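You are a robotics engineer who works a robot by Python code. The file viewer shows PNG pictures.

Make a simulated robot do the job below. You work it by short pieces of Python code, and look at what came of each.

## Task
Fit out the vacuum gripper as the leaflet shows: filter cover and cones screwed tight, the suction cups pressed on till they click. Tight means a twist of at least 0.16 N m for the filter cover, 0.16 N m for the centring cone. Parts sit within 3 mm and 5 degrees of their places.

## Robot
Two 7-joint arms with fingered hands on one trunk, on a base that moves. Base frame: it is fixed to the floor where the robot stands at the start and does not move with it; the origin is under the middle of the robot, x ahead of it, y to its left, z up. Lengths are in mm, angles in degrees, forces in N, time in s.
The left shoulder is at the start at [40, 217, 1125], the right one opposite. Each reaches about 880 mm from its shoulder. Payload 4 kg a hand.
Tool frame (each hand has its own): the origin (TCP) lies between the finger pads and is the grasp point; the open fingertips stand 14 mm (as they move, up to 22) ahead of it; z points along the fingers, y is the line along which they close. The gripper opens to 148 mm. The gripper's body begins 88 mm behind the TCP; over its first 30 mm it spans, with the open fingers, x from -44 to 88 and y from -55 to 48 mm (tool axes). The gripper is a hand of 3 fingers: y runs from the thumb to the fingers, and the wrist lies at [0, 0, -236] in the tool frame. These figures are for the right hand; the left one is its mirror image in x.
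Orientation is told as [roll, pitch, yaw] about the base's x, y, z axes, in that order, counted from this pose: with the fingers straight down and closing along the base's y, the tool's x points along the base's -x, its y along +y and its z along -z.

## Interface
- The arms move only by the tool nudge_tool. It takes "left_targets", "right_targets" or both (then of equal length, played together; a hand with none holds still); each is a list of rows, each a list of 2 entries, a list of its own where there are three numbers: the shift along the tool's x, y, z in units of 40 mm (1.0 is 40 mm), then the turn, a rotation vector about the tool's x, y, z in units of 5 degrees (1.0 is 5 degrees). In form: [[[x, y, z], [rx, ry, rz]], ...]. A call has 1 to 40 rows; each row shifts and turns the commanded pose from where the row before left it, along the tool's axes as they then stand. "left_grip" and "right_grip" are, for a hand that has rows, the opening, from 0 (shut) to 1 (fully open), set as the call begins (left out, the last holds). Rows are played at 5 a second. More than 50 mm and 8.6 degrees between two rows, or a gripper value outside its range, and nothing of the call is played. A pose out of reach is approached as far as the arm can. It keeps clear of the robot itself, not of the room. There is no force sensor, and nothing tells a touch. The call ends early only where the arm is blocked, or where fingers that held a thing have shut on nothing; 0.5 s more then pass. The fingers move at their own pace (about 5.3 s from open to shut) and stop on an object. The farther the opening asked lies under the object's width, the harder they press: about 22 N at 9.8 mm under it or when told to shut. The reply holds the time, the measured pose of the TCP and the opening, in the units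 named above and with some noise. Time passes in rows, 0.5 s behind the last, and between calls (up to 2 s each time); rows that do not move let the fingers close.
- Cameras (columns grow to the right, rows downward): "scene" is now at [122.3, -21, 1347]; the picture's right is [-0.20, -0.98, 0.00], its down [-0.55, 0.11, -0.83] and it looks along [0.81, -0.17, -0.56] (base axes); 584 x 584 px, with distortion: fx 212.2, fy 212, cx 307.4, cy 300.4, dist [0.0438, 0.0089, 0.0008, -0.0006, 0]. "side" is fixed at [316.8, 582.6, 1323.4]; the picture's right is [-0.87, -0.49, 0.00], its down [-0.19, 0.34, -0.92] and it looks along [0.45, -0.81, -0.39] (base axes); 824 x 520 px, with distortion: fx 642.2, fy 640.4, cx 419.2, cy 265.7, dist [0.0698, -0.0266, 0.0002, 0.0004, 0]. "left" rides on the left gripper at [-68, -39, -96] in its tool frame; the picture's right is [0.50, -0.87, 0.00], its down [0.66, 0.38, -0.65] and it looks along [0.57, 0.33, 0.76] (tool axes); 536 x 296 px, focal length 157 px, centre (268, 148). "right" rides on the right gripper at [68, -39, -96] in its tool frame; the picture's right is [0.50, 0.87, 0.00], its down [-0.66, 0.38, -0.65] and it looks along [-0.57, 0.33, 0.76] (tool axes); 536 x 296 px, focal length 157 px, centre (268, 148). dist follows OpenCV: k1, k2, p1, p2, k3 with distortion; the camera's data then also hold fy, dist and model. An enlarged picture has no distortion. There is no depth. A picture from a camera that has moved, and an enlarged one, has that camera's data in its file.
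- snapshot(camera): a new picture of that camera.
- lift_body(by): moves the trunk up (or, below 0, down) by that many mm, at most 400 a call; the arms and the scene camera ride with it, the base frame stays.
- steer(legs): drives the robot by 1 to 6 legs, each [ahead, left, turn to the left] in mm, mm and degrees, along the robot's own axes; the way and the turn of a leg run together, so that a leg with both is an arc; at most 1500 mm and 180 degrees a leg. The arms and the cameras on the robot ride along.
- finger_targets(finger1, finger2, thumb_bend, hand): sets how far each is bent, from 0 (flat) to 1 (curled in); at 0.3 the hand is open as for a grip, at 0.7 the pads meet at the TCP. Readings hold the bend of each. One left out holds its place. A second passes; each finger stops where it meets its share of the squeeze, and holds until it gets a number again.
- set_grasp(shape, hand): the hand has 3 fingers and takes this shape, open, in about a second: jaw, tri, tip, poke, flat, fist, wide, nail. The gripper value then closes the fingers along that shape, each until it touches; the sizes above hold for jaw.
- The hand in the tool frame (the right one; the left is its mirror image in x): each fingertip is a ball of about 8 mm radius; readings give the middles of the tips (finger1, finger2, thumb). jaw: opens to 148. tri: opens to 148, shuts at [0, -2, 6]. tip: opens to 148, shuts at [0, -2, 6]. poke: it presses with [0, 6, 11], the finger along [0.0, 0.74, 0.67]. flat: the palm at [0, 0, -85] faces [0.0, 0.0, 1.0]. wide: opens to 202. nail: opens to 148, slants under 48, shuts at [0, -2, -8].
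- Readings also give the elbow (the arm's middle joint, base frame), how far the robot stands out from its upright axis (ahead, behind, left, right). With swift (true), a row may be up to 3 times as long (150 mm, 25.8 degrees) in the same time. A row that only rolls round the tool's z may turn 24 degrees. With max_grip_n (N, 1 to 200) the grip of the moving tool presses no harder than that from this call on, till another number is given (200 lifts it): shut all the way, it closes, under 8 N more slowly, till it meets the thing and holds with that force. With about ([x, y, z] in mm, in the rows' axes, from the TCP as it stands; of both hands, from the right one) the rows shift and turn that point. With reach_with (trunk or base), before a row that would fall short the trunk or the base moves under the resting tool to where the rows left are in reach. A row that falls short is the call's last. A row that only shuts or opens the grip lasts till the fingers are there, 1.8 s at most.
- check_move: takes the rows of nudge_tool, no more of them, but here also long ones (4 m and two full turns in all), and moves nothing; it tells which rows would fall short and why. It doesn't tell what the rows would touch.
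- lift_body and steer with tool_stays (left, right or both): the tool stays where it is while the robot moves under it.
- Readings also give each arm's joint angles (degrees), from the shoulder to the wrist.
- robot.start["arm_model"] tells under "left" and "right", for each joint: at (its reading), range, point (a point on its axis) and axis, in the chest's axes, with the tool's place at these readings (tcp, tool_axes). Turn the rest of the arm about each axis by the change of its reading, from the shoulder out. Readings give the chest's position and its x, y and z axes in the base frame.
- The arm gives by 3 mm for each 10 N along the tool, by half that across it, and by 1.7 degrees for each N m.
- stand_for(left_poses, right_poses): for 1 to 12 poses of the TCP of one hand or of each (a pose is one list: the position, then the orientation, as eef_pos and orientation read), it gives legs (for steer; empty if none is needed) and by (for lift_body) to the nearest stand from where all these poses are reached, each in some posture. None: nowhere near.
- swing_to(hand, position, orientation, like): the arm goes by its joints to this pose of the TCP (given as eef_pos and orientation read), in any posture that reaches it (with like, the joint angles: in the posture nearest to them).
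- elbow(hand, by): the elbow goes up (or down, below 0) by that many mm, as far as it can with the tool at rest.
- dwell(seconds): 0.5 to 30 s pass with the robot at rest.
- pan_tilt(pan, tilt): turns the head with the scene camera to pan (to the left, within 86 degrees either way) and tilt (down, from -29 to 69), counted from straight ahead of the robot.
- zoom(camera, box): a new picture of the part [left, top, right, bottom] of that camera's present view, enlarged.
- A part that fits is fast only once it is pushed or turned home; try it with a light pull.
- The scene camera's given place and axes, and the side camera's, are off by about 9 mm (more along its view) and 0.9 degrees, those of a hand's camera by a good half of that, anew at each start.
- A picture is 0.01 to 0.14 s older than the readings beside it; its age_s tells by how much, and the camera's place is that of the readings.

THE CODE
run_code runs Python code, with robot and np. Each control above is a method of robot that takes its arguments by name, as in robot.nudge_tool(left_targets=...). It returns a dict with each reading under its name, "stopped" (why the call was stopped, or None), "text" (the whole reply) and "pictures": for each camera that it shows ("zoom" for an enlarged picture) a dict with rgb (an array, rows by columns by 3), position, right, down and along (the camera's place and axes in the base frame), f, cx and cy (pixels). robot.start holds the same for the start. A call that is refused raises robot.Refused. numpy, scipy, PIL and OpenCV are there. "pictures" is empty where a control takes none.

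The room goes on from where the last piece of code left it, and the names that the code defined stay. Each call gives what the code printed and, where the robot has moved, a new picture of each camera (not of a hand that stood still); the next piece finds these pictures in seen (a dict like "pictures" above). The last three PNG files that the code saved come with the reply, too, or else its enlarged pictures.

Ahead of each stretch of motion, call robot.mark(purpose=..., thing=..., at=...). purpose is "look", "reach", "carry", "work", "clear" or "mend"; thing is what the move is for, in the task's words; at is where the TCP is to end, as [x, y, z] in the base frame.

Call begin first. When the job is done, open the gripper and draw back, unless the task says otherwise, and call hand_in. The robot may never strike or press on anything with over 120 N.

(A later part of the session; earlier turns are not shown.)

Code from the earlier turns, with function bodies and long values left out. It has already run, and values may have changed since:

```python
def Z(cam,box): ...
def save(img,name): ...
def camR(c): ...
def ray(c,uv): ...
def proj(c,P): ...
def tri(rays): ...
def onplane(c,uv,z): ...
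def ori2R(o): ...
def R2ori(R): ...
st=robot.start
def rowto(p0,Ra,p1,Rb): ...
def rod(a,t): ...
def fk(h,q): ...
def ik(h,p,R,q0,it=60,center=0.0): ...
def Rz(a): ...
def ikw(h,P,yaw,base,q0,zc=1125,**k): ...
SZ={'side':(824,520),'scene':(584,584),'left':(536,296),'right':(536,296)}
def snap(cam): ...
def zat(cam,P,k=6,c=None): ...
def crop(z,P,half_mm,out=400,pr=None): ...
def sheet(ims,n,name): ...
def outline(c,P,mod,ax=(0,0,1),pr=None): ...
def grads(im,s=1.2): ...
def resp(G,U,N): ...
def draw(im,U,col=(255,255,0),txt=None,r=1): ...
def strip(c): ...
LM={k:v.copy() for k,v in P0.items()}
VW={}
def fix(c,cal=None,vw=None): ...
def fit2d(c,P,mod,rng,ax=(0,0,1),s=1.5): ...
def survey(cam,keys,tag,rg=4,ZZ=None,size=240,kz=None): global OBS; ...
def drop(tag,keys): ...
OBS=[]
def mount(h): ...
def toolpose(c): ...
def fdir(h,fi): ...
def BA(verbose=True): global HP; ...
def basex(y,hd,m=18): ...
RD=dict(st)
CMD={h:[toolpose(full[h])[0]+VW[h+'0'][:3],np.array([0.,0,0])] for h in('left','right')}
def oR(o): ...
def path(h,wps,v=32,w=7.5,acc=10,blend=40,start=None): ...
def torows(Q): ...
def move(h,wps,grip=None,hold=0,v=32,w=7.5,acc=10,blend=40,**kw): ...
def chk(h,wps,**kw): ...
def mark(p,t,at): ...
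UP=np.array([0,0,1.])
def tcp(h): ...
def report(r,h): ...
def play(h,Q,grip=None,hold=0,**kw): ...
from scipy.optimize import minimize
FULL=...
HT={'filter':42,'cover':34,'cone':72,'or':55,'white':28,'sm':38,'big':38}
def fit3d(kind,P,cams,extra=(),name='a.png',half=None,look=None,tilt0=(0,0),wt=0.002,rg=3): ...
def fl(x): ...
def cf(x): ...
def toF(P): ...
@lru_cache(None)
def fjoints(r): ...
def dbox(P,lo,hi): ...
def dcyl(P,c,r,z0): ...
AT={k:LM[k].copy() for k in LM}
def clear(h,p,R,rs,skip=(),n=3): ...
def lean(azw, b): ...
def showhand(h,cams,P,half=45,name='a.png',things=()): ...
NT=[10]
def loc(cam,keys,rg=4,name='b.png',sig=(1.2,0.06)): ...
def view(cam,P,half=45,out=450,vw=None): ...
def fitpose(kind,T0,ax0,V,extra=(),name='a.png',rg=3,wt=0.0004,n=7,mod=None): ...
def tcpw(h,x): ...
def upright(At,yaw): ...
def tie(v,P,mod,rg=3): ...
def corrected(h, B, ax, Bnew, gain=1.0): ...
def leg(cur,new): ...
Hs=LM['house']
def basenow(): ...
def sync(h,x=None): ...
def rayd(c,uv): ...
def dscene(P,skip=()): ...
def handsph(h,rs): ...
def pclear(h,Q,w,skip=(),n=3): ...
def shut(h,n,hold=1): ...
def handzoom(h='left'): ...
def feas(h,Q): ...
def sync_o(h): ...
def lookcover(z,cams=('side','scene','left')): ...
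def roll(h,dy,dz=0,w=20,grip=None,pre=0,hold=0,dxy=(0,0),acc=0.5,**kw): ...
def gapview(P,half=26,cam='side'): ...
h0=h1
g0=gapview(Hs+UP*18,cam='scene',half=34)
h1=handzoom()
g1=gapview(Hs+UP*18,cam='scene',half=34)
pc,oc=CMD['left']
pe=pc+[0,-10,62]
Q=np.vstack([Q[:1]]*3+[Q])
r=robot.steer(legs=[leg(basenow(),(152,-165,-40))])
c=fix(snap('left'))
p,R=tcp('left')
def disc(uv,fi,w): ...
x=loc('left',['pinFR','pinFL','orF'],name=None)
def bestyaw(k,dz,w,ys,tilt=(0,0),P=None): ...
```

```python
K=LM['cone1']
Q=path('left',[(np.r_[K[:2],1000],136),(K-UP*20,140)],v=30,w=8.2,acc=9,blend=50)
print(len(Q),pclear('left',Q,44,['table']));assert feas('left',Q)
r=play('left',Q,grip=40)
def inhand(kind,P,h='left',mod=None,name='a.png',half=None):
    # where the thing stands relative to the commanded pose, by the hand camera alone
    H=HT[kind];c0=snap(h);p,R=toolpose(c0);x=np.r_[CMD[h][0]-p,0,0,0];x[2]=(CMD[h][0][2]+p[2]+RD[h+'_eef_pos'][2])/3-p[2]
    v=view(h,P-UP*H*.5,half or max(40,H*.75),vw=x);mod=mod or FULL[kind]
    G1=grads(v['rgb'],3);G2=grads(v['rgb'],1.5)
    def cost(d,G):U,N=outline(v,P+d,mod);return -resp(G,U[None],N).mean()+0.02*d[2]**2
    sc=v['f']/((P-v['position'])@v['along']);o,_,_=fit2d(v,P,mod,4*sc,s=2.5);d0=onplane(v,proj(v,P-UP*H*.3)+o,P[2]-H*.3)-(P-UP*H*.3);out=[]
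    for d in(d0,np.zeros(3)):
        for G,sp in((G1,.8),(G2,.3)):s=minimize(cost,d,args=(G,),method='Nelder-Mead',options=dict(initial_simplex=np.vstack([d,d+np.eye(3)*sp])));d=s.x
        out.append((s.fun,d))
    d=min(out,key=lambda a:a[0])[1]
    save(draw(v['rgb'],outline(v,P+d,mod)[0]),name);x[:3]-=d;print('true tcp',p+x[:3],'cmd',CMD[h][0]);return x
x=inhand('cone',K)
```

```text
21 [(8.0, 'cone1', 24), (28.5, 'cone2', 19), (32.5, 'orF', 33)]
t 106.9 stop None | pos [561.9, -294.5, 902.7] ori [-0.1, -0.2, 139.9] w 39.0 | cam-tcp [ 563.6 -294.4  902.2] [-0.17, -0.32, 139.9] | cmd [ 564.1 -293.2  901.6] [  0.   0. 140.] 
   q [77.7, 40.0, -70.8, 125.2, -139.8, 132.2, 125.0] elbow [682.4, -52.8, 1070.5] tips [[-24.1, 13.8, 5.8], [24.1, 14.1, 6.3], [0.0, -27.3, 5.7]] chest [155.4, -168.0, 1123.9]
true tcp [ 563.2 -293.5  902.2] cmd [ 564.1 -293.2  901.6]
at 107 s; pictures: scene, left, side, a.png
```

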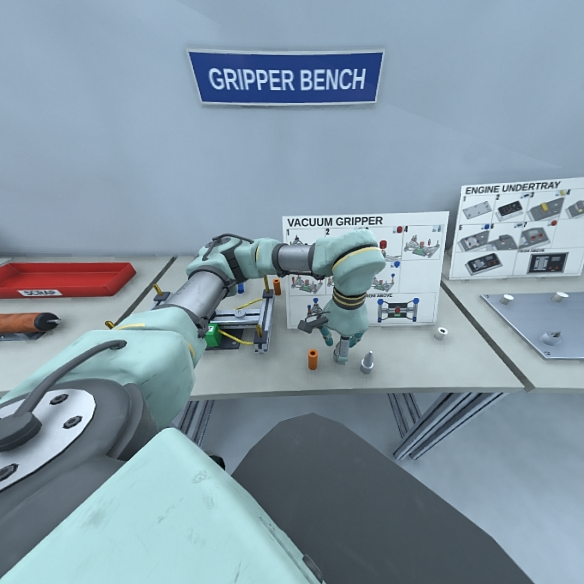

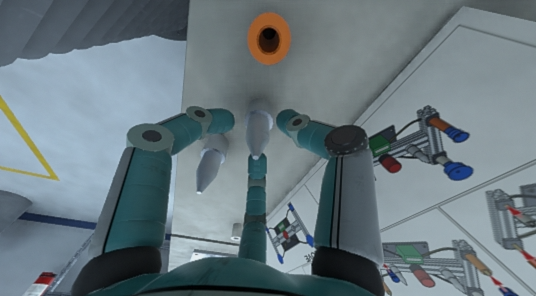

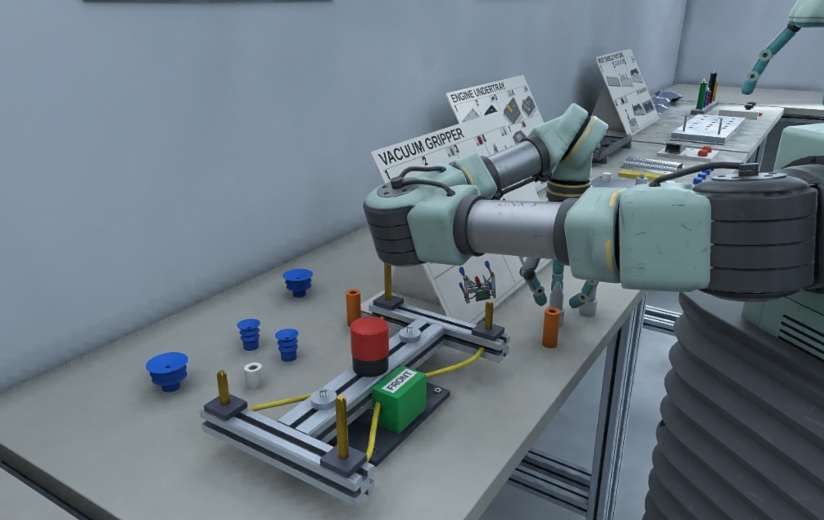

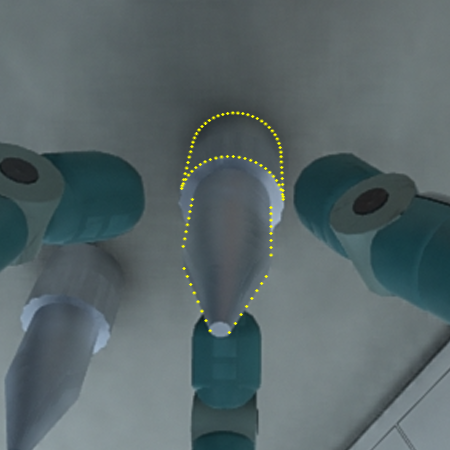

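```python
def sweep(Q,below,rad,skip):
    ts=np.linspace(0,6.28,12);P=np.vstack([x[:3]+oR(x[3:])@[rad*np.cos(t),rad*np.sin(t),below] for x in Q for t in ts])
    return sorted((round(float(v.min()),1),k) for k,v in dscene(P,list(skip)+['table']).items())[:3]
sync('left',x)
r=move('left',[(K-UP*47.5,140)],v=12,acc=6)
r=shut('left',14,hold=2);h0=handzoom()
assert 19<RD['left_gripper_width']<29
SL=LM['studL'];below=24.5
Q=path('left',[(np.r_[K[:2]+[3,8],1022],145),([640,-40,1028],180),(np.r_[SL[:2],1022],222),(SL+UP*(below+5),225)],v=28,w=8,acc=7,blend=[45,60,28])
print(len(Q),pclear('left',Q,24,['table','cone1']),sweep(Q,below,13,['cone1']));assert feas('left',Q)
mark('carry','centring cone',SL+UP*(below-4))
r=play('left',Q);h1=handzoom();save(np.hstack([h0,h1]),'b.png')
PADM=[('c',13.7,-10,'front'),('c',13.7,-17,'front'),('s',13.7,-11,13.7,-16),('s',4,-3,4,-9)]
V=[tie(view(c,SL+UP*18,50),SL,PADM) for c in('side','scene','left')]
T,B,ax=fitpose('cone',SL+UP*77,UP,V,extra=['studL'])
```

```text
sync by [-1.  -0.4  0.5]
t 108.3 stop None | pos [564.6, -293.0, 874.7] ori [-0.1, 0.4, 139.9] w 39.0 | cam-tcp [ 565.8 -294.6  874.4] [-0.02, 0.36, 139.87] | cmd [ 564.1 -293.2  874.1] [  0.   0. 140.] 
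   q [74.1, 40.6, -72.1, 125.5, -142.7, 129.0, 125.7] elbow [679.1, -43.8, 1051.3] tips [[-24.1, 13.8, 5.8], [24.1, 14.1, 6.3], [0.0, -27.3, 5.7]] chest [155.5, -168.0, 1123.9]
t 110.0 stop None | pos [564.3, -292.6, 874.5] ori [-0.1, 0.4, 139.9] w 20.6 | cam-tcp [ 565.6 -294.2  874.2] [-0.02, 0.38, 139.86] | cmd [ 564.1 -293.2  874.1] [  0.   0. 140.] 
   q [74.0, 40.7, -72.1, 125.6, -142.7, 129.0, 125.8] elbow [683.3, -44.3, 1052.5] tips [[-17.1, 10.1, 5.8], [16.8, 9.8, 4.6], [0.3, -16.2, 5.7]] chest [155.5, -168.0, 1123.9]
27 [(14.7, 'cover', 6), (19.4, 'studL', 24), (25.0, 'padL', 24)] [(10.3, 'studL'), (15.0, 'padL'), (23.8, 'beam')]
t 116.3 stop None | pos [690.0, 123.2, 955.4] ori [0.4, -0.4, -135.2] w 21.1 | cam-tcp [689.5 122.6 956.4] [0.34, -0.3, -135.23] | cmd [689.8 121.6 959.3] [  0.   0. 225.] 
   q [88.8, 109.0, -75.6, 115.6, -128.4, 126.5, 137.5] elbow [479.5, 304.0, 1135.2] tips [[-17.0, 10.8, 5.6], [17.3, 9.5, 5.3], [0.3, -16.2, 5.7]] chest [155.2, -166.0, 1123.3]
tie side [-1.   1.6]; tie scene [-0.6 -0.3]; tie left [-0.7  0.2]; cone top [ 689.3  121.5 1004.2] bottom [691.  121.2 932.2] lean [-1.4  0.2]
  bottom - studL [ 1.3 -0.4  2.4]
at 116 s; pictures: scene, left, side, b.png, a.png
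```

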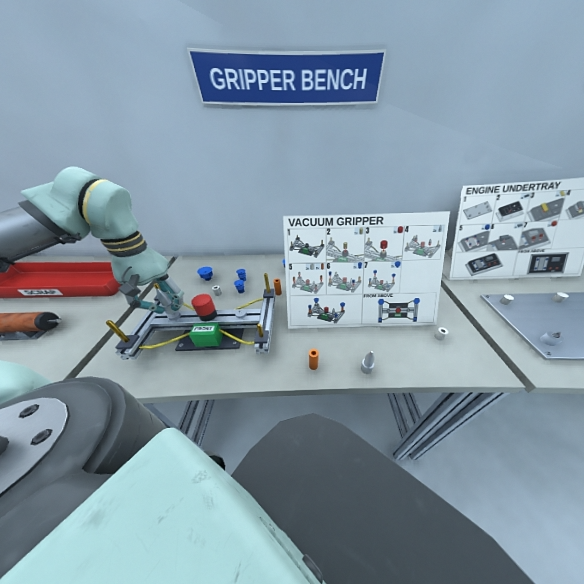

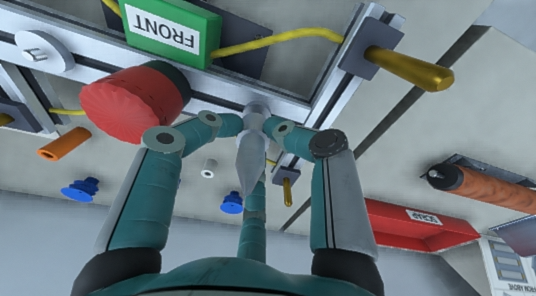

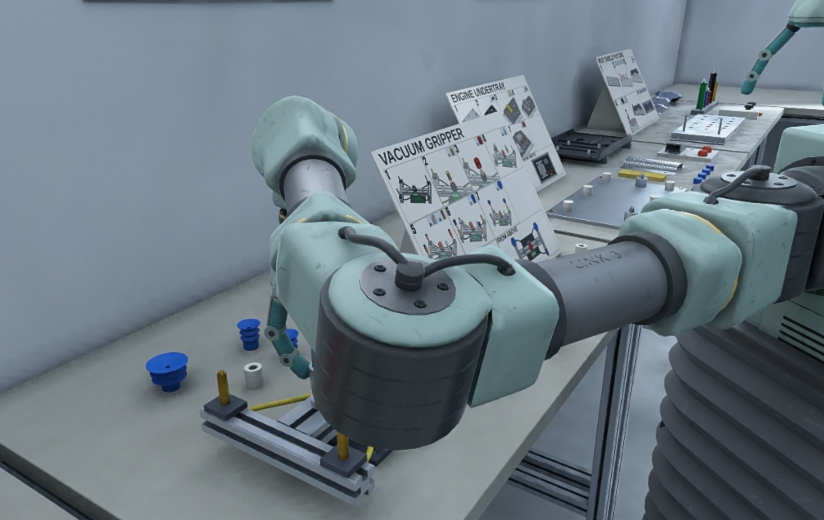

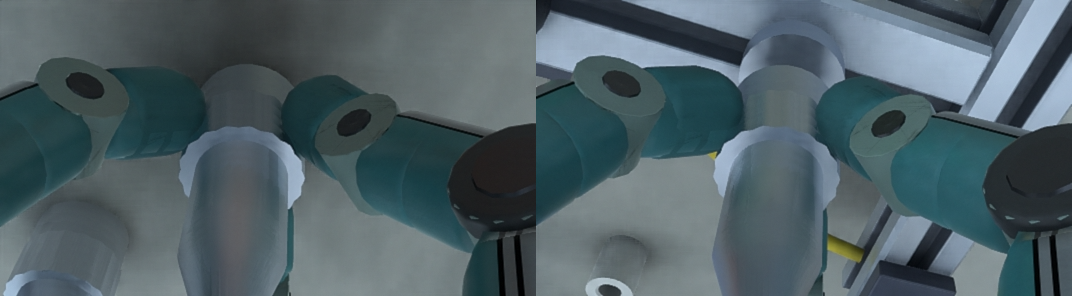

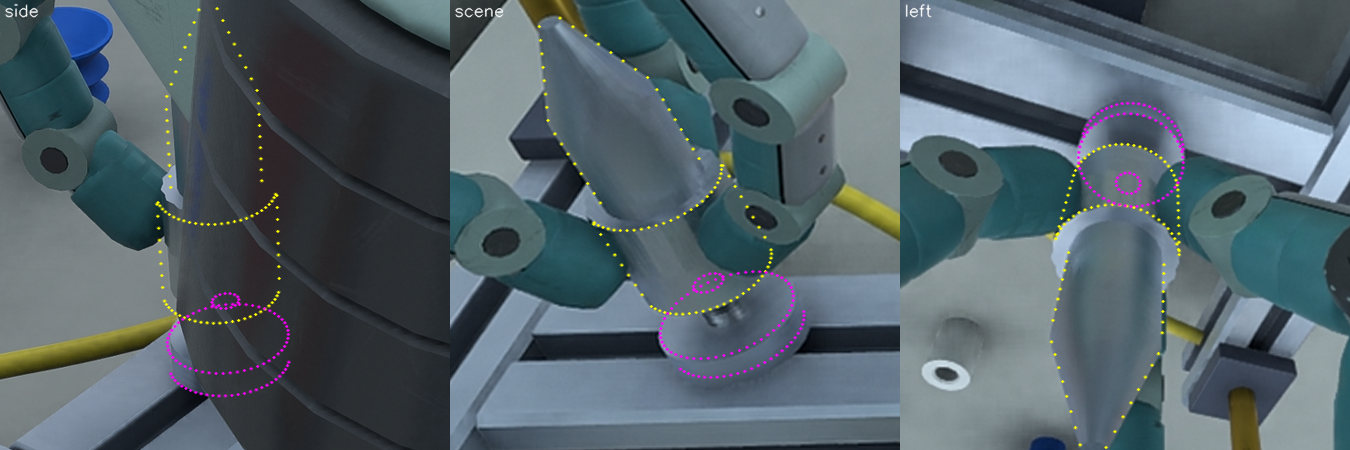

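```python
GONE={'filter','cover','cone1','house','studL','studR'}
def occluded(h,o,P):
    p,R=tcp.cache;S=handsph(h,[np.linalg.norm(t[:2]) for t in RD[h+'_fingertips']])[:-1];Cw=p+S[:,:3]@R.T
    d=P-o;L=np.linalg.norm(d);d/=L;t=np.clip((Cw-o)@d,0,L);return (np.linalg.norm(Cw-o-np.outer(t,d),axis=1)-S[:,3]*0.8).min()<0
def autoloc(cam,name=None,rg=4.5,maxd=650):
    tcp.cache=tcp('left');c=fix(snap(cam));W,H=SZ[cam];keys=[]
    for k in LM:
        if k in GONE:continue
        u,v=proj(c,LM[k]);d=LM[k]-c['position']
        if d@c['along']>30 and 8<u<W-8 and 8<v<H-8 and (np.linalg.norm(d)<maxd or cam!='left') and not occluded('left',c['position'],LM[k]):keys.append(k)
    NT[0]+=1;tag=cam+str(NT[0]);ims=survey(cam,keys,tag,rg);obs=[o for o in OBS if o['tag']==tag]
    if not obs:print('no landmarks');return np.zeros(6)
    def rep(x):
        out=[]
        for o in obs:
            c=fix(o['c'],vw=x);out.append((proj(c,LM[o['k']])-o['uv'])*((LM[o['k']]-c['position'])@c['along'])/c['f'])
        return np.array(out)
    r0=rep(np.zeros(6));J=np.stack([(rep(np.eye(6)[i]*.01)-r0)/.01 for i in range(6)],-1);Pr=np.diag([1/1.2**2]*3+[1/0.07**2]*3)
    def solve(m):A=J[m].reshape(-1,6)/.22;return -np.linalg.solve(A.T@A+Pr,A.T@r0[m].ravel()/.22)
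    best=None;n=len(obs)
    for i in range(n):
        for j in range(i,n):
            m=np.zeros(n,bool);m[[i,j]]=True
            for it in range(3):
                x=solve(m);e=np.linalg.norm(r0+J@x,axis=1);m=e<0.7
            cst=np.minimum(e,.7)@np.minimum(e,.7)/.22**2+x@Pr@x
            if best is None or cst<best[0]:best=(cst,x,e)
    _,x,e=best;VW[tag]=x
    for o,ee in zip(obs,e):o['ok']=ee<0.7
    print(tag,np.round(x,2).tolist(),{o['k']:round(float(ee),1) for o,ee in zip(obs,e)})
    if name:sheet(ims,min(6,len(ims)),name)
    return x
xl=autoloc('left');xs=autoloc('scene')
V=[view('scene',SL+UP*22,55,vw=xs),view('left',SL+UP*25,55,vw=xl)]
T,B,ax=fitpose('cone',SL+UP*75,UP,V,extra=['studL'])
p,R=tcpw('left',xl);print('tcp',p,'bottom in tool',R.T@(B-p))
```

```text
left17 [-0.58, 0.48, -0.17, 0.02, -0.01, 0.1] {'pinBL': 0.1, 'pinFL': 0.2, 'bigL': 0.0, 'bigR': 0.1, 'whiteL': 0.1, 'orB': 0.1}
scene18 [1.2, -0.36, -0.36, 0.03, 0.05, 0.01] {'pinBL': 0.1, 'pinBR': 0.1, 'pinFL': 0.2, 'pinFR': 0.1, 'bigL': 0.1, 'bigR': 0.8, 'smB': 0.1, 'smF': 0.0, 'whiteL': 0.1, 'orB': 0.2, 'orF': 0.1, 'cone2': 0.0, 'whiteR': 0.1}
cone top [ 689.8  121.6 1004.5] bottom [690.9 120.8 932.5] lean [-0.9  0.6]
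  bottom - studL [ 1.1 -0.8  2.7]
tcp [688.9 123.3 956.2] bottom in tool [-0.2  3.  23.8]
at 116 s; pictures: a.png
```

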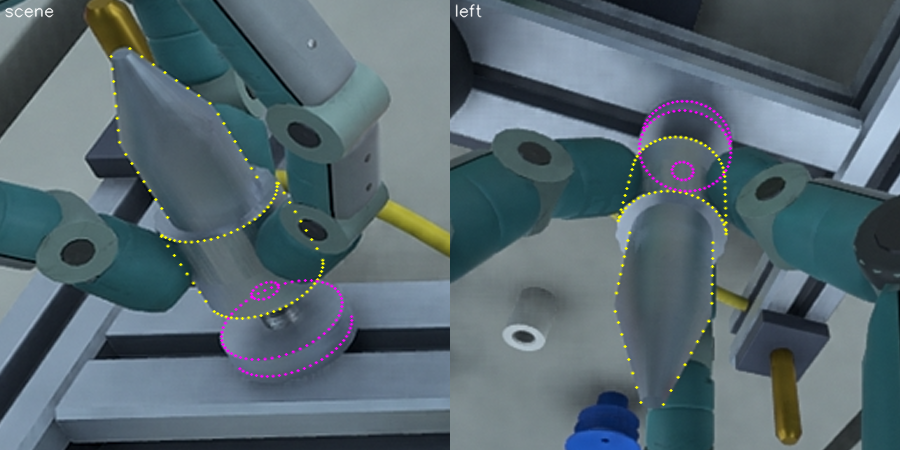

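```python
def place(h,B,ax,xl,tgt,zs,gain=1.0):
    p,R=tcpw(h,xl);Bt=R.T@(B-p);At=R.T@(UP+(ax-UP)*gain);sync(h,xl)
    on=upright(At,CMD[h][1][2]);return [(tgt+UP*z-oR(on)@Bt,on) for z in zs],Bt,At
wp,Bt,At=place('left',B,ax,xl,SL,[1.5,-7.5],gain=0.7)
r=move('left',wp,v=3,acc=2.5,blend=0.5)
def lookcone(S,z):
    global xl,xs
    xl=autoloc('left');xs=autoloc('scene')
    V=[view('side',S+UP*20,55),view('scene',S+UP*20,55,vw=xs),view('left',S+UP*22,55,vw=xl)]
    T,B,ax=fitpose('cone',S+UP*(72+z),UP,V,extra=['studL' if S[1]>0 else 'studR'])
    p,R=tcpw('left',xl);print('tcp',p,np.round(R2ori(R),2).tolist(),'bottom in tool',R.T@(B-p));return T,B,ax
T,B,ax=lookcone(SL,-5)
```

```text
sync by [-0.8  1.7 -3. ]
t 117.5 stop None | pos [689.3, 122.3, 947.7] ori [-0.3, -0.2, -134.6] w 21.1 | cam-tcp [688.5 123.1 948.1] [-0.29, -0.3, -134.55] | cmd [688.1 123.8 946.1] [  0.    0.6 224.9] 
   q [88.8, 108.9, -77.2, 115.7, -128.3, 125.1, 138.8] elbow [479.5, 304.8, 1131.1] tips [[-17.0, 10.8, 5.6], [17.3, 9.5, 5.3], [0.3, -16.2, 5.7]] chest [154.9, -166.2, 1123.3]
left19 [-0.38, 0.54, 0.19, 0.08, 0.0, -0.01] {'pinBL': 0.1, 'pinFL': 0.1, 'bigL': 0.1, 'bigR': 0.1, 'whiteL': 0.1, 'orB': 0.2}
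scene20 [1.33, -0.32, -0.45, 0.02, 0.05, 0.01] {'pinBL': 0.1, 'pinBR': 0.1, 'pinFL': 0.2, 'pinFR': 0.2, 'bigL': 0.1, 'bigR': 0.8, 'smB': 0.1, 'smF': 0.0, 'whiteL': 0.1, 'orB': 0.3, 'orF': 0.1, 'cone2': 0.1, 'whiteR': 0.1}
cone top [689.9 121.7 996.8] bottom [689.7 121.5 924.8] lean [0.1 0.1]
  bottom - studL [-0.  -0.1 -5. ]
tcp [688.1 123.7 948.4] [-0.35, -0.24, -134.56] bottom in tool [-0.4  2.9 23.5]
at 118 s; pictures: scene, left, side, a.png
```

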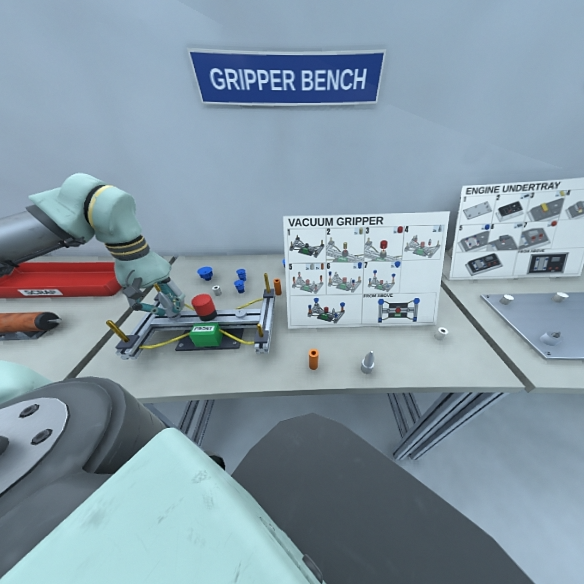

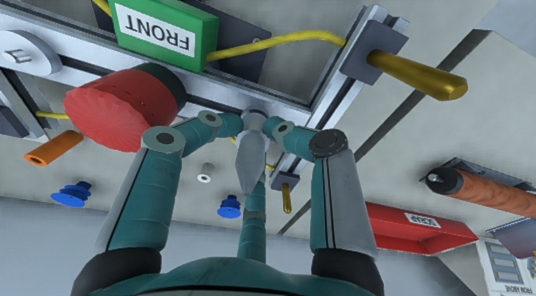

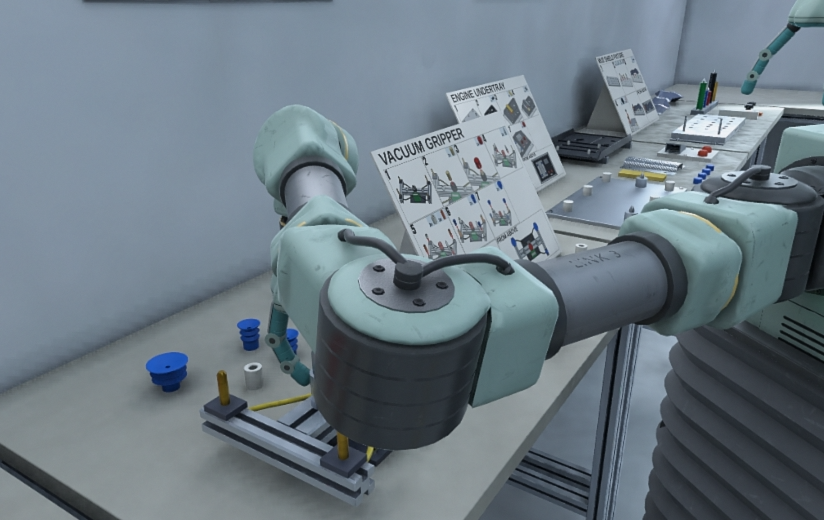

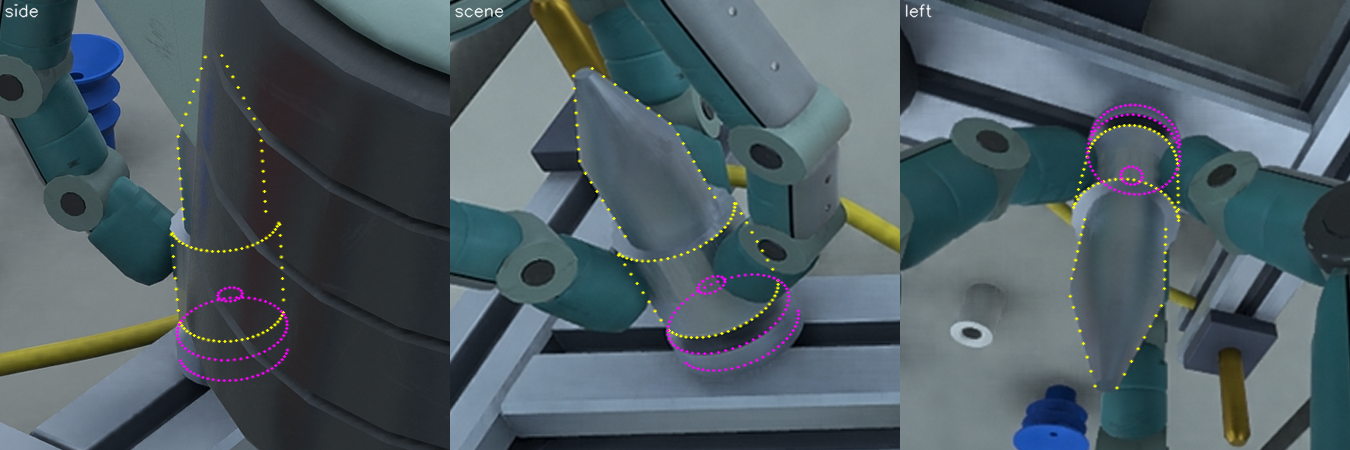

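```python
def roll(h,dy,dz=0,w=20,grip=None,pre=0,hold=0,c0=(0,0),c1=None,acc=0.5,bump=0,level=False,**kw):
    p,o=CMD[h];c1=c0 if c1 is None else c1;on=o+[0,0,dy]
    if level:on[:2]=0
    Q=path(h,[(p+UP*dz,on)],v=30,w=w,acc=30*acc);t=(Q[:,5]-o[2])/dy
    off=lambda y,c:oR([0,0,y])@np.r_[c,0]
    for x,ti in zip(Q,t):x[:3]+=off(o[2],c0)-off(x[5],np.array(c0)*(1-ti)+np.array(c1)*ti)+UP*bump*min(1,6*ti,6*(1-ti))
    Q=np.vstack([Q[:1]]*pre+[Q]);assert feas(h,Q);return play(h,Q,grip,hold,**kw)
mark('work','centring cone',SL+UP*14)
h0=handzoom()
r=roll('left',-308,-1,w=20,c0=(-0.3,2.7))
h1=handzoom();save(np.hstack([h0,h1]),'b.png')
T,B,ax=lookcone(SL,-6.5)
```

```text
t 121.6 stop None | pos [687.8, 122.3, 947.2] ori [-0.4, 0.4, -82.7] w 21.1 | cam-tcp [687.3 121.5 948.5] [-0.51, 0.41, -82.7] | cmd [687.  121.7 945.1] [  0.    0.6 -83.1] 
   q [50.6, 115.0, -55.9, 116.1, -106.8, 97.7, -157.5] elbow [470.8, 294.3, 1219.2] tips [[-17.0, 10.8, 5.6], [18.0, 10.0, 5.2], [0.3, -16.2, 5.7]] chest [154.7, -166.2, 1123.2]
left21 [-0.27, -0.14, -1.31, -0.02, -0.04, 0.08] {'pinBL': 0.0, 'pinFL': 0.2, 'bigL': 0.0, 'smF': 0.2, 'whiteL': 0.2}
scene22 [1.29, -0.45, -0.55, 0.03, 0.04, 0.03] {'pinBL': 4.3, 'pinBR': 0.1, 'pinFL': 0.1, 'pinFR': 0.1, 'bigL': 0.1, 'bigR': 0.6, 'smB': 0.2, 'smF': 0.1, 'whiteL': 0.2, 'orB': 0.2, 'orF': 0.1, 'cone2': 0.0, 'whiteR': 0.1}
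cone top [689.8 121.6 995.7] bottom [690.  121.6 923.7] lean [-0.2 -0. ]
  bottom - studL [ 0.2 -0.  -6.1]
tcp [687.  121.4 947.2] [-0.48, 0.39, -82.63] bottom in tool [-0.3  3.2 23.5]
at 122 s; pictures: scene, left, side, b.png, a.png
```

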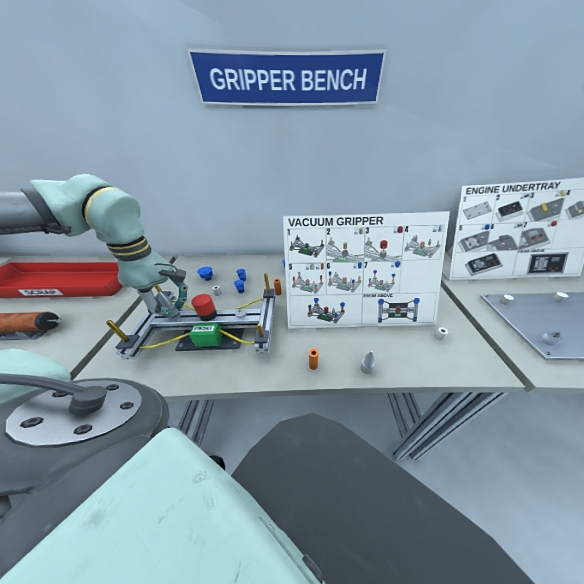

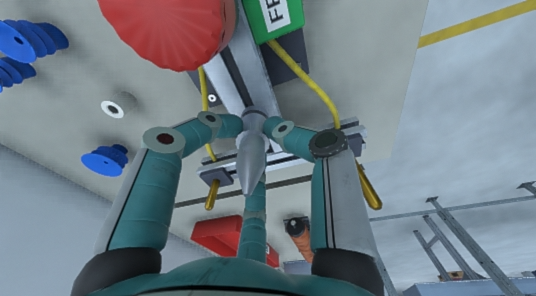

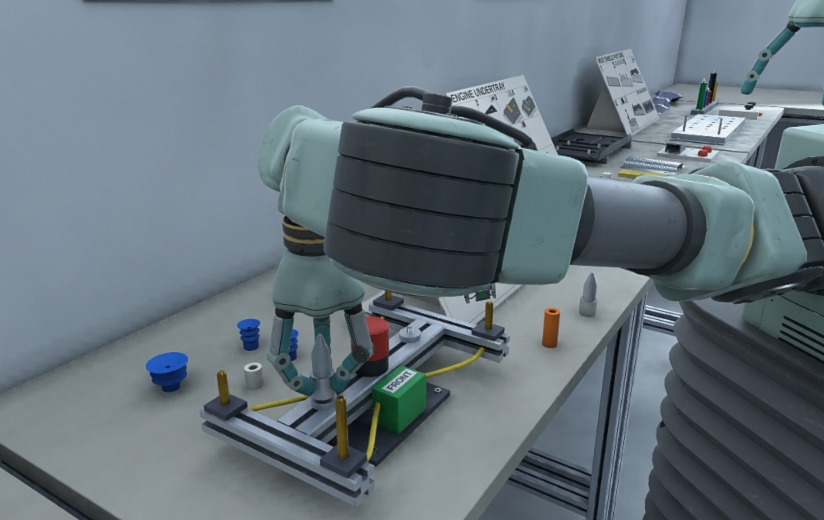

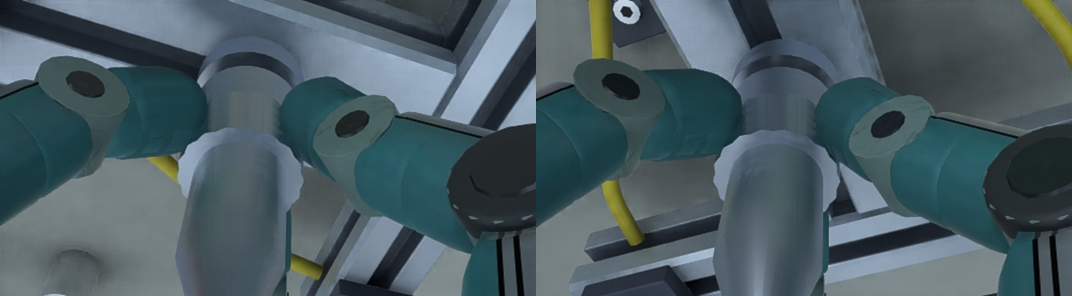

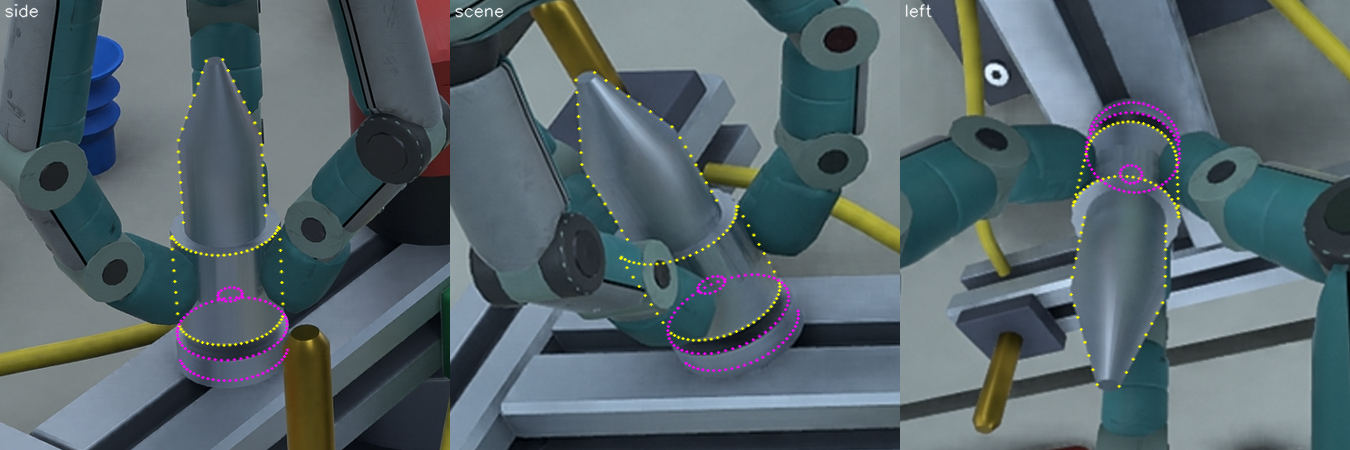

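```python
import io,contextlib
CC=(0,1.2)
def quiet(f,*a,**k):
    s=io.StringIO()
    with contextlib.redirect_stdout(s):r=f(*a,**k)
    if '!!' in s.getvalue():print(s.getvalue());raise RuntimeError('stopped')
    return r
def brief(h='left'):
    p,R=tcp(h);print('t %.1f'%RD['time'],p,'lag %.2f'%((R2ori(R)[2]-CMD[h][1][2]+180)%360-180),'w',RD[h+'_gripper_width'],'J7',RD[h+'_joint angles'][6],RD[h+'_fingertips'],'elbow',RD[h+'_elbow'])
def stroke(back,fwd,dz0=0,c0=CC,n=14,w=22):
    quiet(roll,'left',back,dz0,w=23.5,grip=35,pre=2,c0=c0,c1=CC,bump=2);brief()
    quiet(shut,'left',n,hold=0)
    quiet(roll,'left',-fwd,-1.25*fwd/360,w=w,c0=CC);brief()
stroke(318,318,2.5,(-0.3,2.7))
T,B,ax=lookcone(SL,-7.2)
assert abs(B[2]-SL[2]+7.2)<0.5
stroke(318,318);stroke(318,318)
T,B,ax=lookcone(SL,-9.4)
```

```text
t 126.5 [689.2 120.9 947.7] lag 0.37 w 35.3 J7 148.0 [[-22.3, 13.1, 5.7], [22.4, 13.1, 4.6], [0.7, -25.5, 6.0]] elbow [484.1, 300.1, 1130.4]
t 131.7 [688.3 121.7 946.4] lag -0.01 w 22.5 J7 -158.2 [[-16.9, 9.7, 5.1], [17.2, 10.3, 5.2], [-0.4, -16.6, 6.4]] elbow [471.7, 294.1, 1224.0]
left23 [-0.48, -0.38, -0.43, -0.03, -0.06, 0.05] {'pinBL': 0.1, 'pinFL': 0.1, 'bigL': 0.1, 'smF': 0.1, 'whiteL': 0.0}
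scene24 [1.26, -0.37, -0.47, 0.02, 0.05, 0.03] {'pinBL': 3.8, 'pinBR': 0.1, 'pinFL': 0.1, 'pinFR': 0.1, 'bigL': 0.2, 'bigR': 0.6, 'smB': 0.2, 'smF': 0.1, 'whiteL': 0.1, 'orB': 0.1, 'orF': 0.1, 'cone2': 0.1, 'whiteR': 0.1}
cone top [689.8 121.6 994.6] bottom [689.8 121.5 922.6] lean [-0.   0.1]
  bottom - studL [ 0.1 -0.1 -7.1]
tcp [687.9 121.3 945.9] [-0.64, -0.01, -83.09] bottom in tool [-0.   2.2 23.3]
t 136.8 [690.8 122.2 946.7] lag 0.04 w 33.9 J7 148.6 [[-22.3, 13.0, 6.5], [22.7, 13.7, 6.3], [0.1, -25.3, 6.4]] elbow [481.1, 303.1, 1134.0]
t 142.5 [687.9 120.6 945.1] lag -0.21 w 22.2 J7 -158.3 [[-16.6, 9.9, 5.4], [17.0, 8.9, 6.7], [0.5, -17.2, 5.1]] elbow [473.6, 291.9, 1218.7]
t 147.7 [689.2 121.7 944.4] lag 0.35 w 35.8 J7 148.6 [[-22.3, 13.3, 5.5], [23.0, 12.9, 5.8], [0.1, -24.8, 5.9]] elbow [482.2, 301.7, 1131.2]
t 153.1 [689.3 119.4 942.7] lag 0.21 w 22.8 J7 -157.6 [[-16.0, 9.0, 5.4], [16.9, 9.8, 5.9], [-0.4, -18.3, 5.0]] elbow [469.4, 293.3, 1220.0]
left25 [-0.72, 1.07, 0.96, -0.0, -0.04, 0.05] {'pinBL': 0.1, 'pinFL': 0.0, 'bigL': 0.1, 'whiteL': 0.1}
scene26 [1.26, -0.5, -0.51, 0.03, 0.04, 0.03] {'pinBL': 4.0, 'pinBR': 0.2, 'pinFL': 0.1, 'pinFR': 0.1, 'bigL': 0.1, 'bigR': 0.4, 'smB': 0.1, 'smF': 0.1, 'whiteL': 0.2, 'orB': 0.0, 'orF': 0.1, 'cone2': 0.1, 'whiteR': 0.0}
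cone top [689.9 121.6 992.5] bottom [689.7 121.6 920.5] lean [0.1 0. ]
  bottom - studL [-0.  -0.  -9.3]
tcp [688.5 120.5 943.6] [-0.5, 0.34, -82.87] bottom in tool [ 0.8  1.5 23.1]
at 153 s; pictures: scene, left, side, a.png
```

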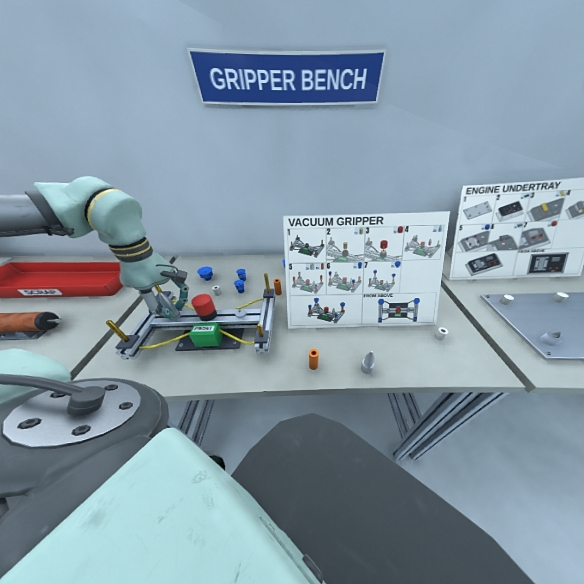

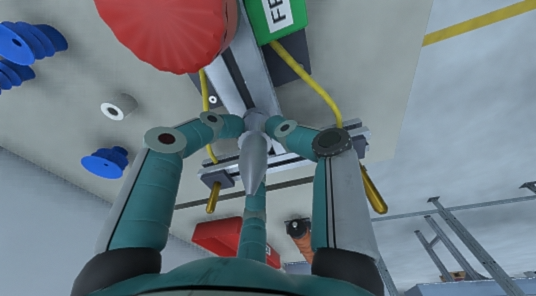

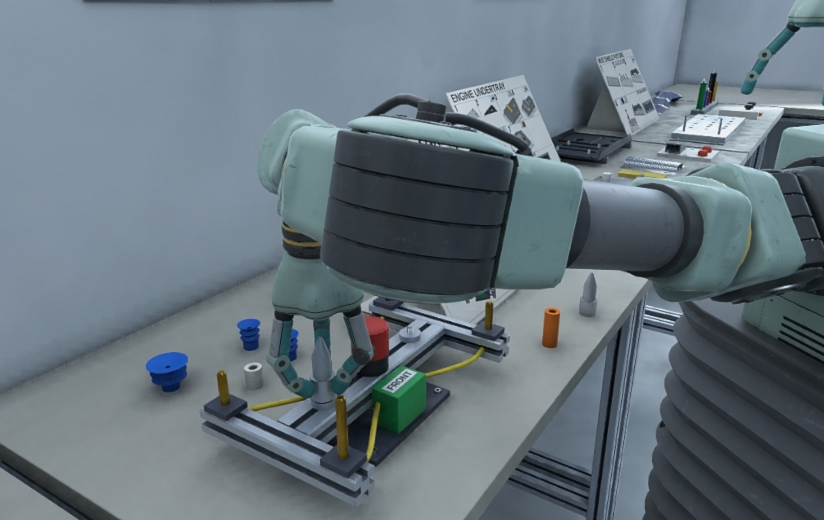

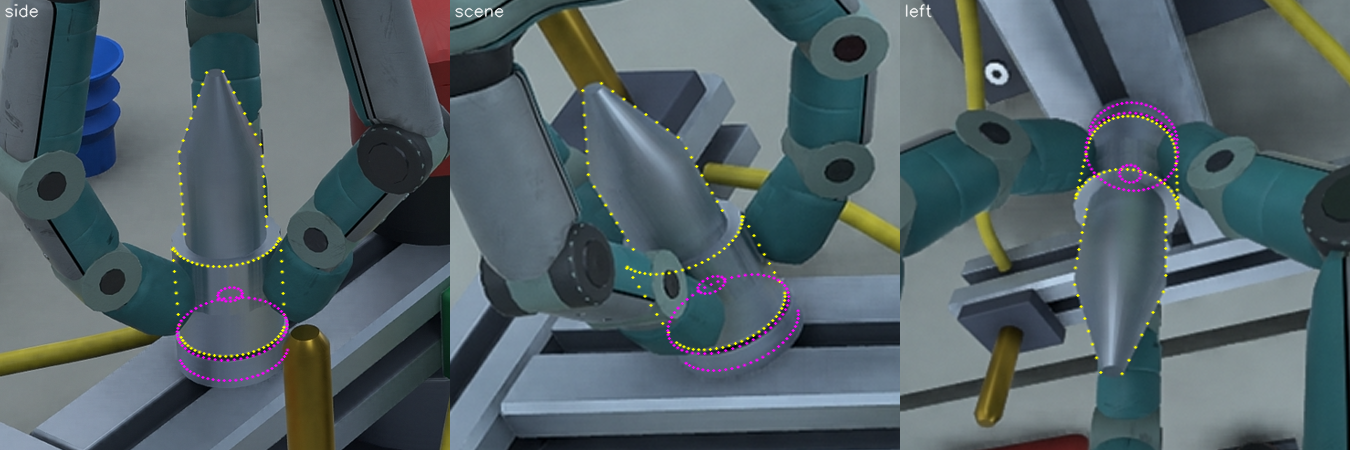

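```python
stroke(290,205,0,n=20,w=16)
h0=handzoom();g0=gapview(SL+UP*10,cam='scene',half=24)
T,B,ax=lookcone(SL,-10);save(h0,'b.png')
```

```text
t 158.4 [689.5 121.8 943.2] lag 0.04 w 34.4 J7 122.4 [[-21.4, 12.2, 6.2], [22.1, 12.9, 5.7], [-0.1, -25.6, 6.3]] elbow [479.9, 305.3, 1140.1]
t 163.0 [689.6 120.2 941.4] lag 0.16 w 21.8 J7 -74.2 [[-10.7, 13.6, 5.4], [19.4, 4.6, 5.4], [0.2, -16.6, 4.9]] elbow [474.3, 300.6, 1199.9]
left27 [1.05, -0.34, 0.11, 0.0, -0.02, 0.01] {'pinBL': 0.1, 'pinFL': 0.1}
scene28 [1.23, -0.35, -0.47, 0.02, 0.04, 0.02] {'pinBR': 0.1, 'pinFL': 0.1, 'pinFR': 0.2, 'bigL': 0.1, 'bigR': 0.8, 'smB': 0.1, 'smF': 0.0, 'whiteL': 0.1, 'orB': 0.2, 'orF': 0.0, 'cone2': 0.1, 'whiteR': 0.1}
cone top [689.7 121.6 992. ] bottom [689.7 121.6 920. ] lean [0.1 0. ]
  bottom - studL [-0.1 -0.  -9.8]
tcp [690.7 119.9 941.5] [0.16, 0.39, 2.04] bottom in tool [ 0.8  1.7 21.5]
at 163 s; pictures: scene, left, side, a.png, b.png
```

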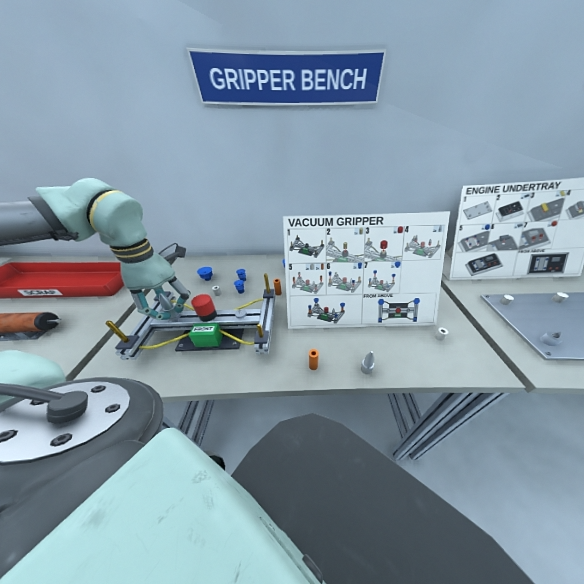

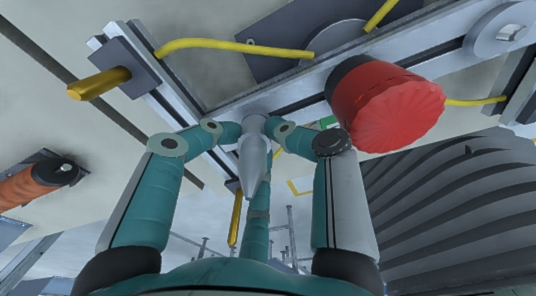

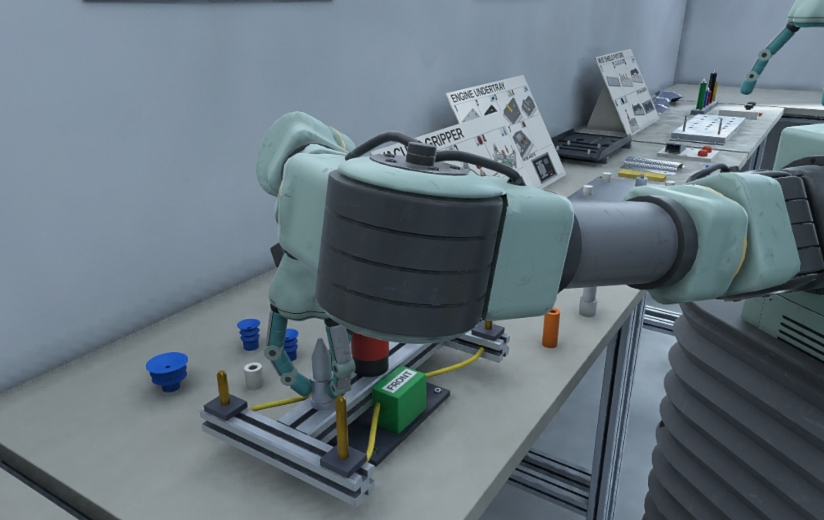

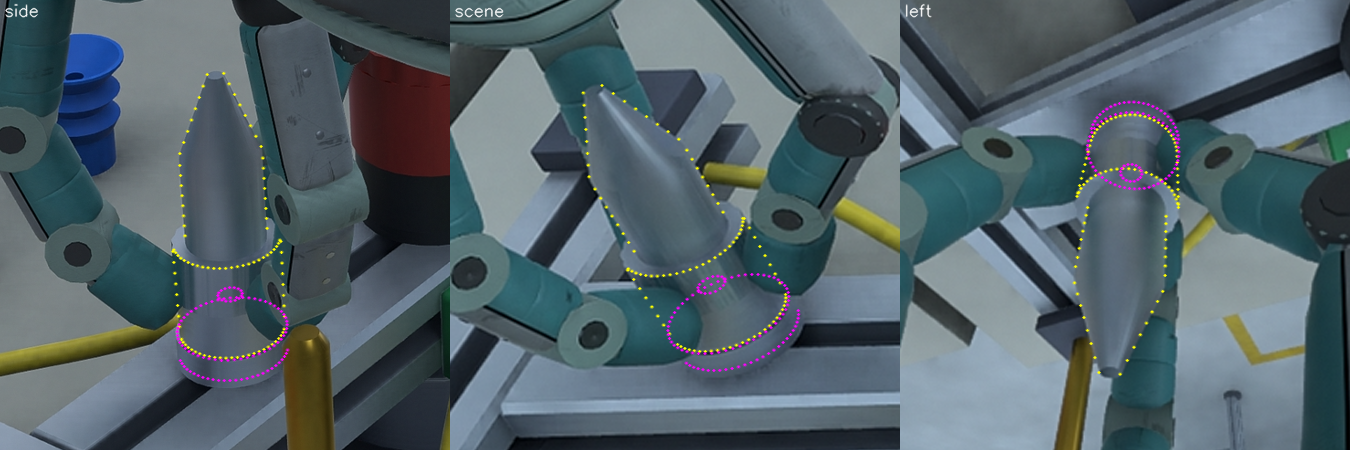

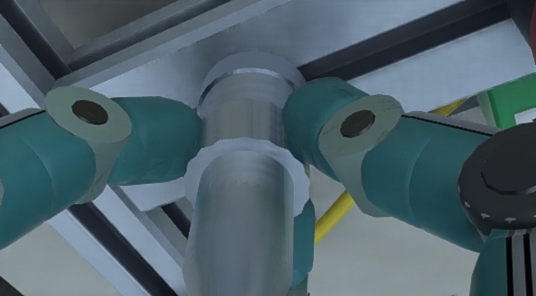

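```python
g0=gapview(SL+UP*10,cam='side',half=20);s0_=gapview(SL+UP*12,cam='scene',half=22)
r=roll('left',-20,0,w=6,c0=CC);brief()
h1=handzoom();save(np.hstack([h0,h1]),'b.png');g1=gapview(SL+UP*10,cam='side',half=20);s1_=gapview(SL+UP*12,cam='scene',half=22);save(np.hstack([g0,g1,s0_,s1_]),'c.png')
```

```text
t 164.9 stop None | pos [690.5, 122.9, 942.0] ori [0.0, 0.4, -17.7] w 22.5 | cam-tcp [689.9 122.4 940.7] [0.0, 0.28, -17.76] | cmd [689.4 120.6 943.5] [  0.    0.6 -18.1] 
   q [57.6, 113.0, -59.9, 115.9, -111.1, 102.3, -93.8] elbow [478.0, 299.1, 1199.8] tips [[-14.6, 10.0, 5.3], [-3.1, 17.2, -0.1], [0.0, -18.7, 5.1]] chest [154.0, -165.2, 1123.2]
t 164.9 [689.9 122.4 940.7] lag 0.38 w 22.5 J7 -93.8 [[-14.6, 10.0, 5.3], [-3.1, 17.2, -0.1], [0.0, -18.7, 5.1]] elbow [478.0, 299.1, 1199.8]
at 165 s; pictures: scene, left, side, b.png, c.png
```

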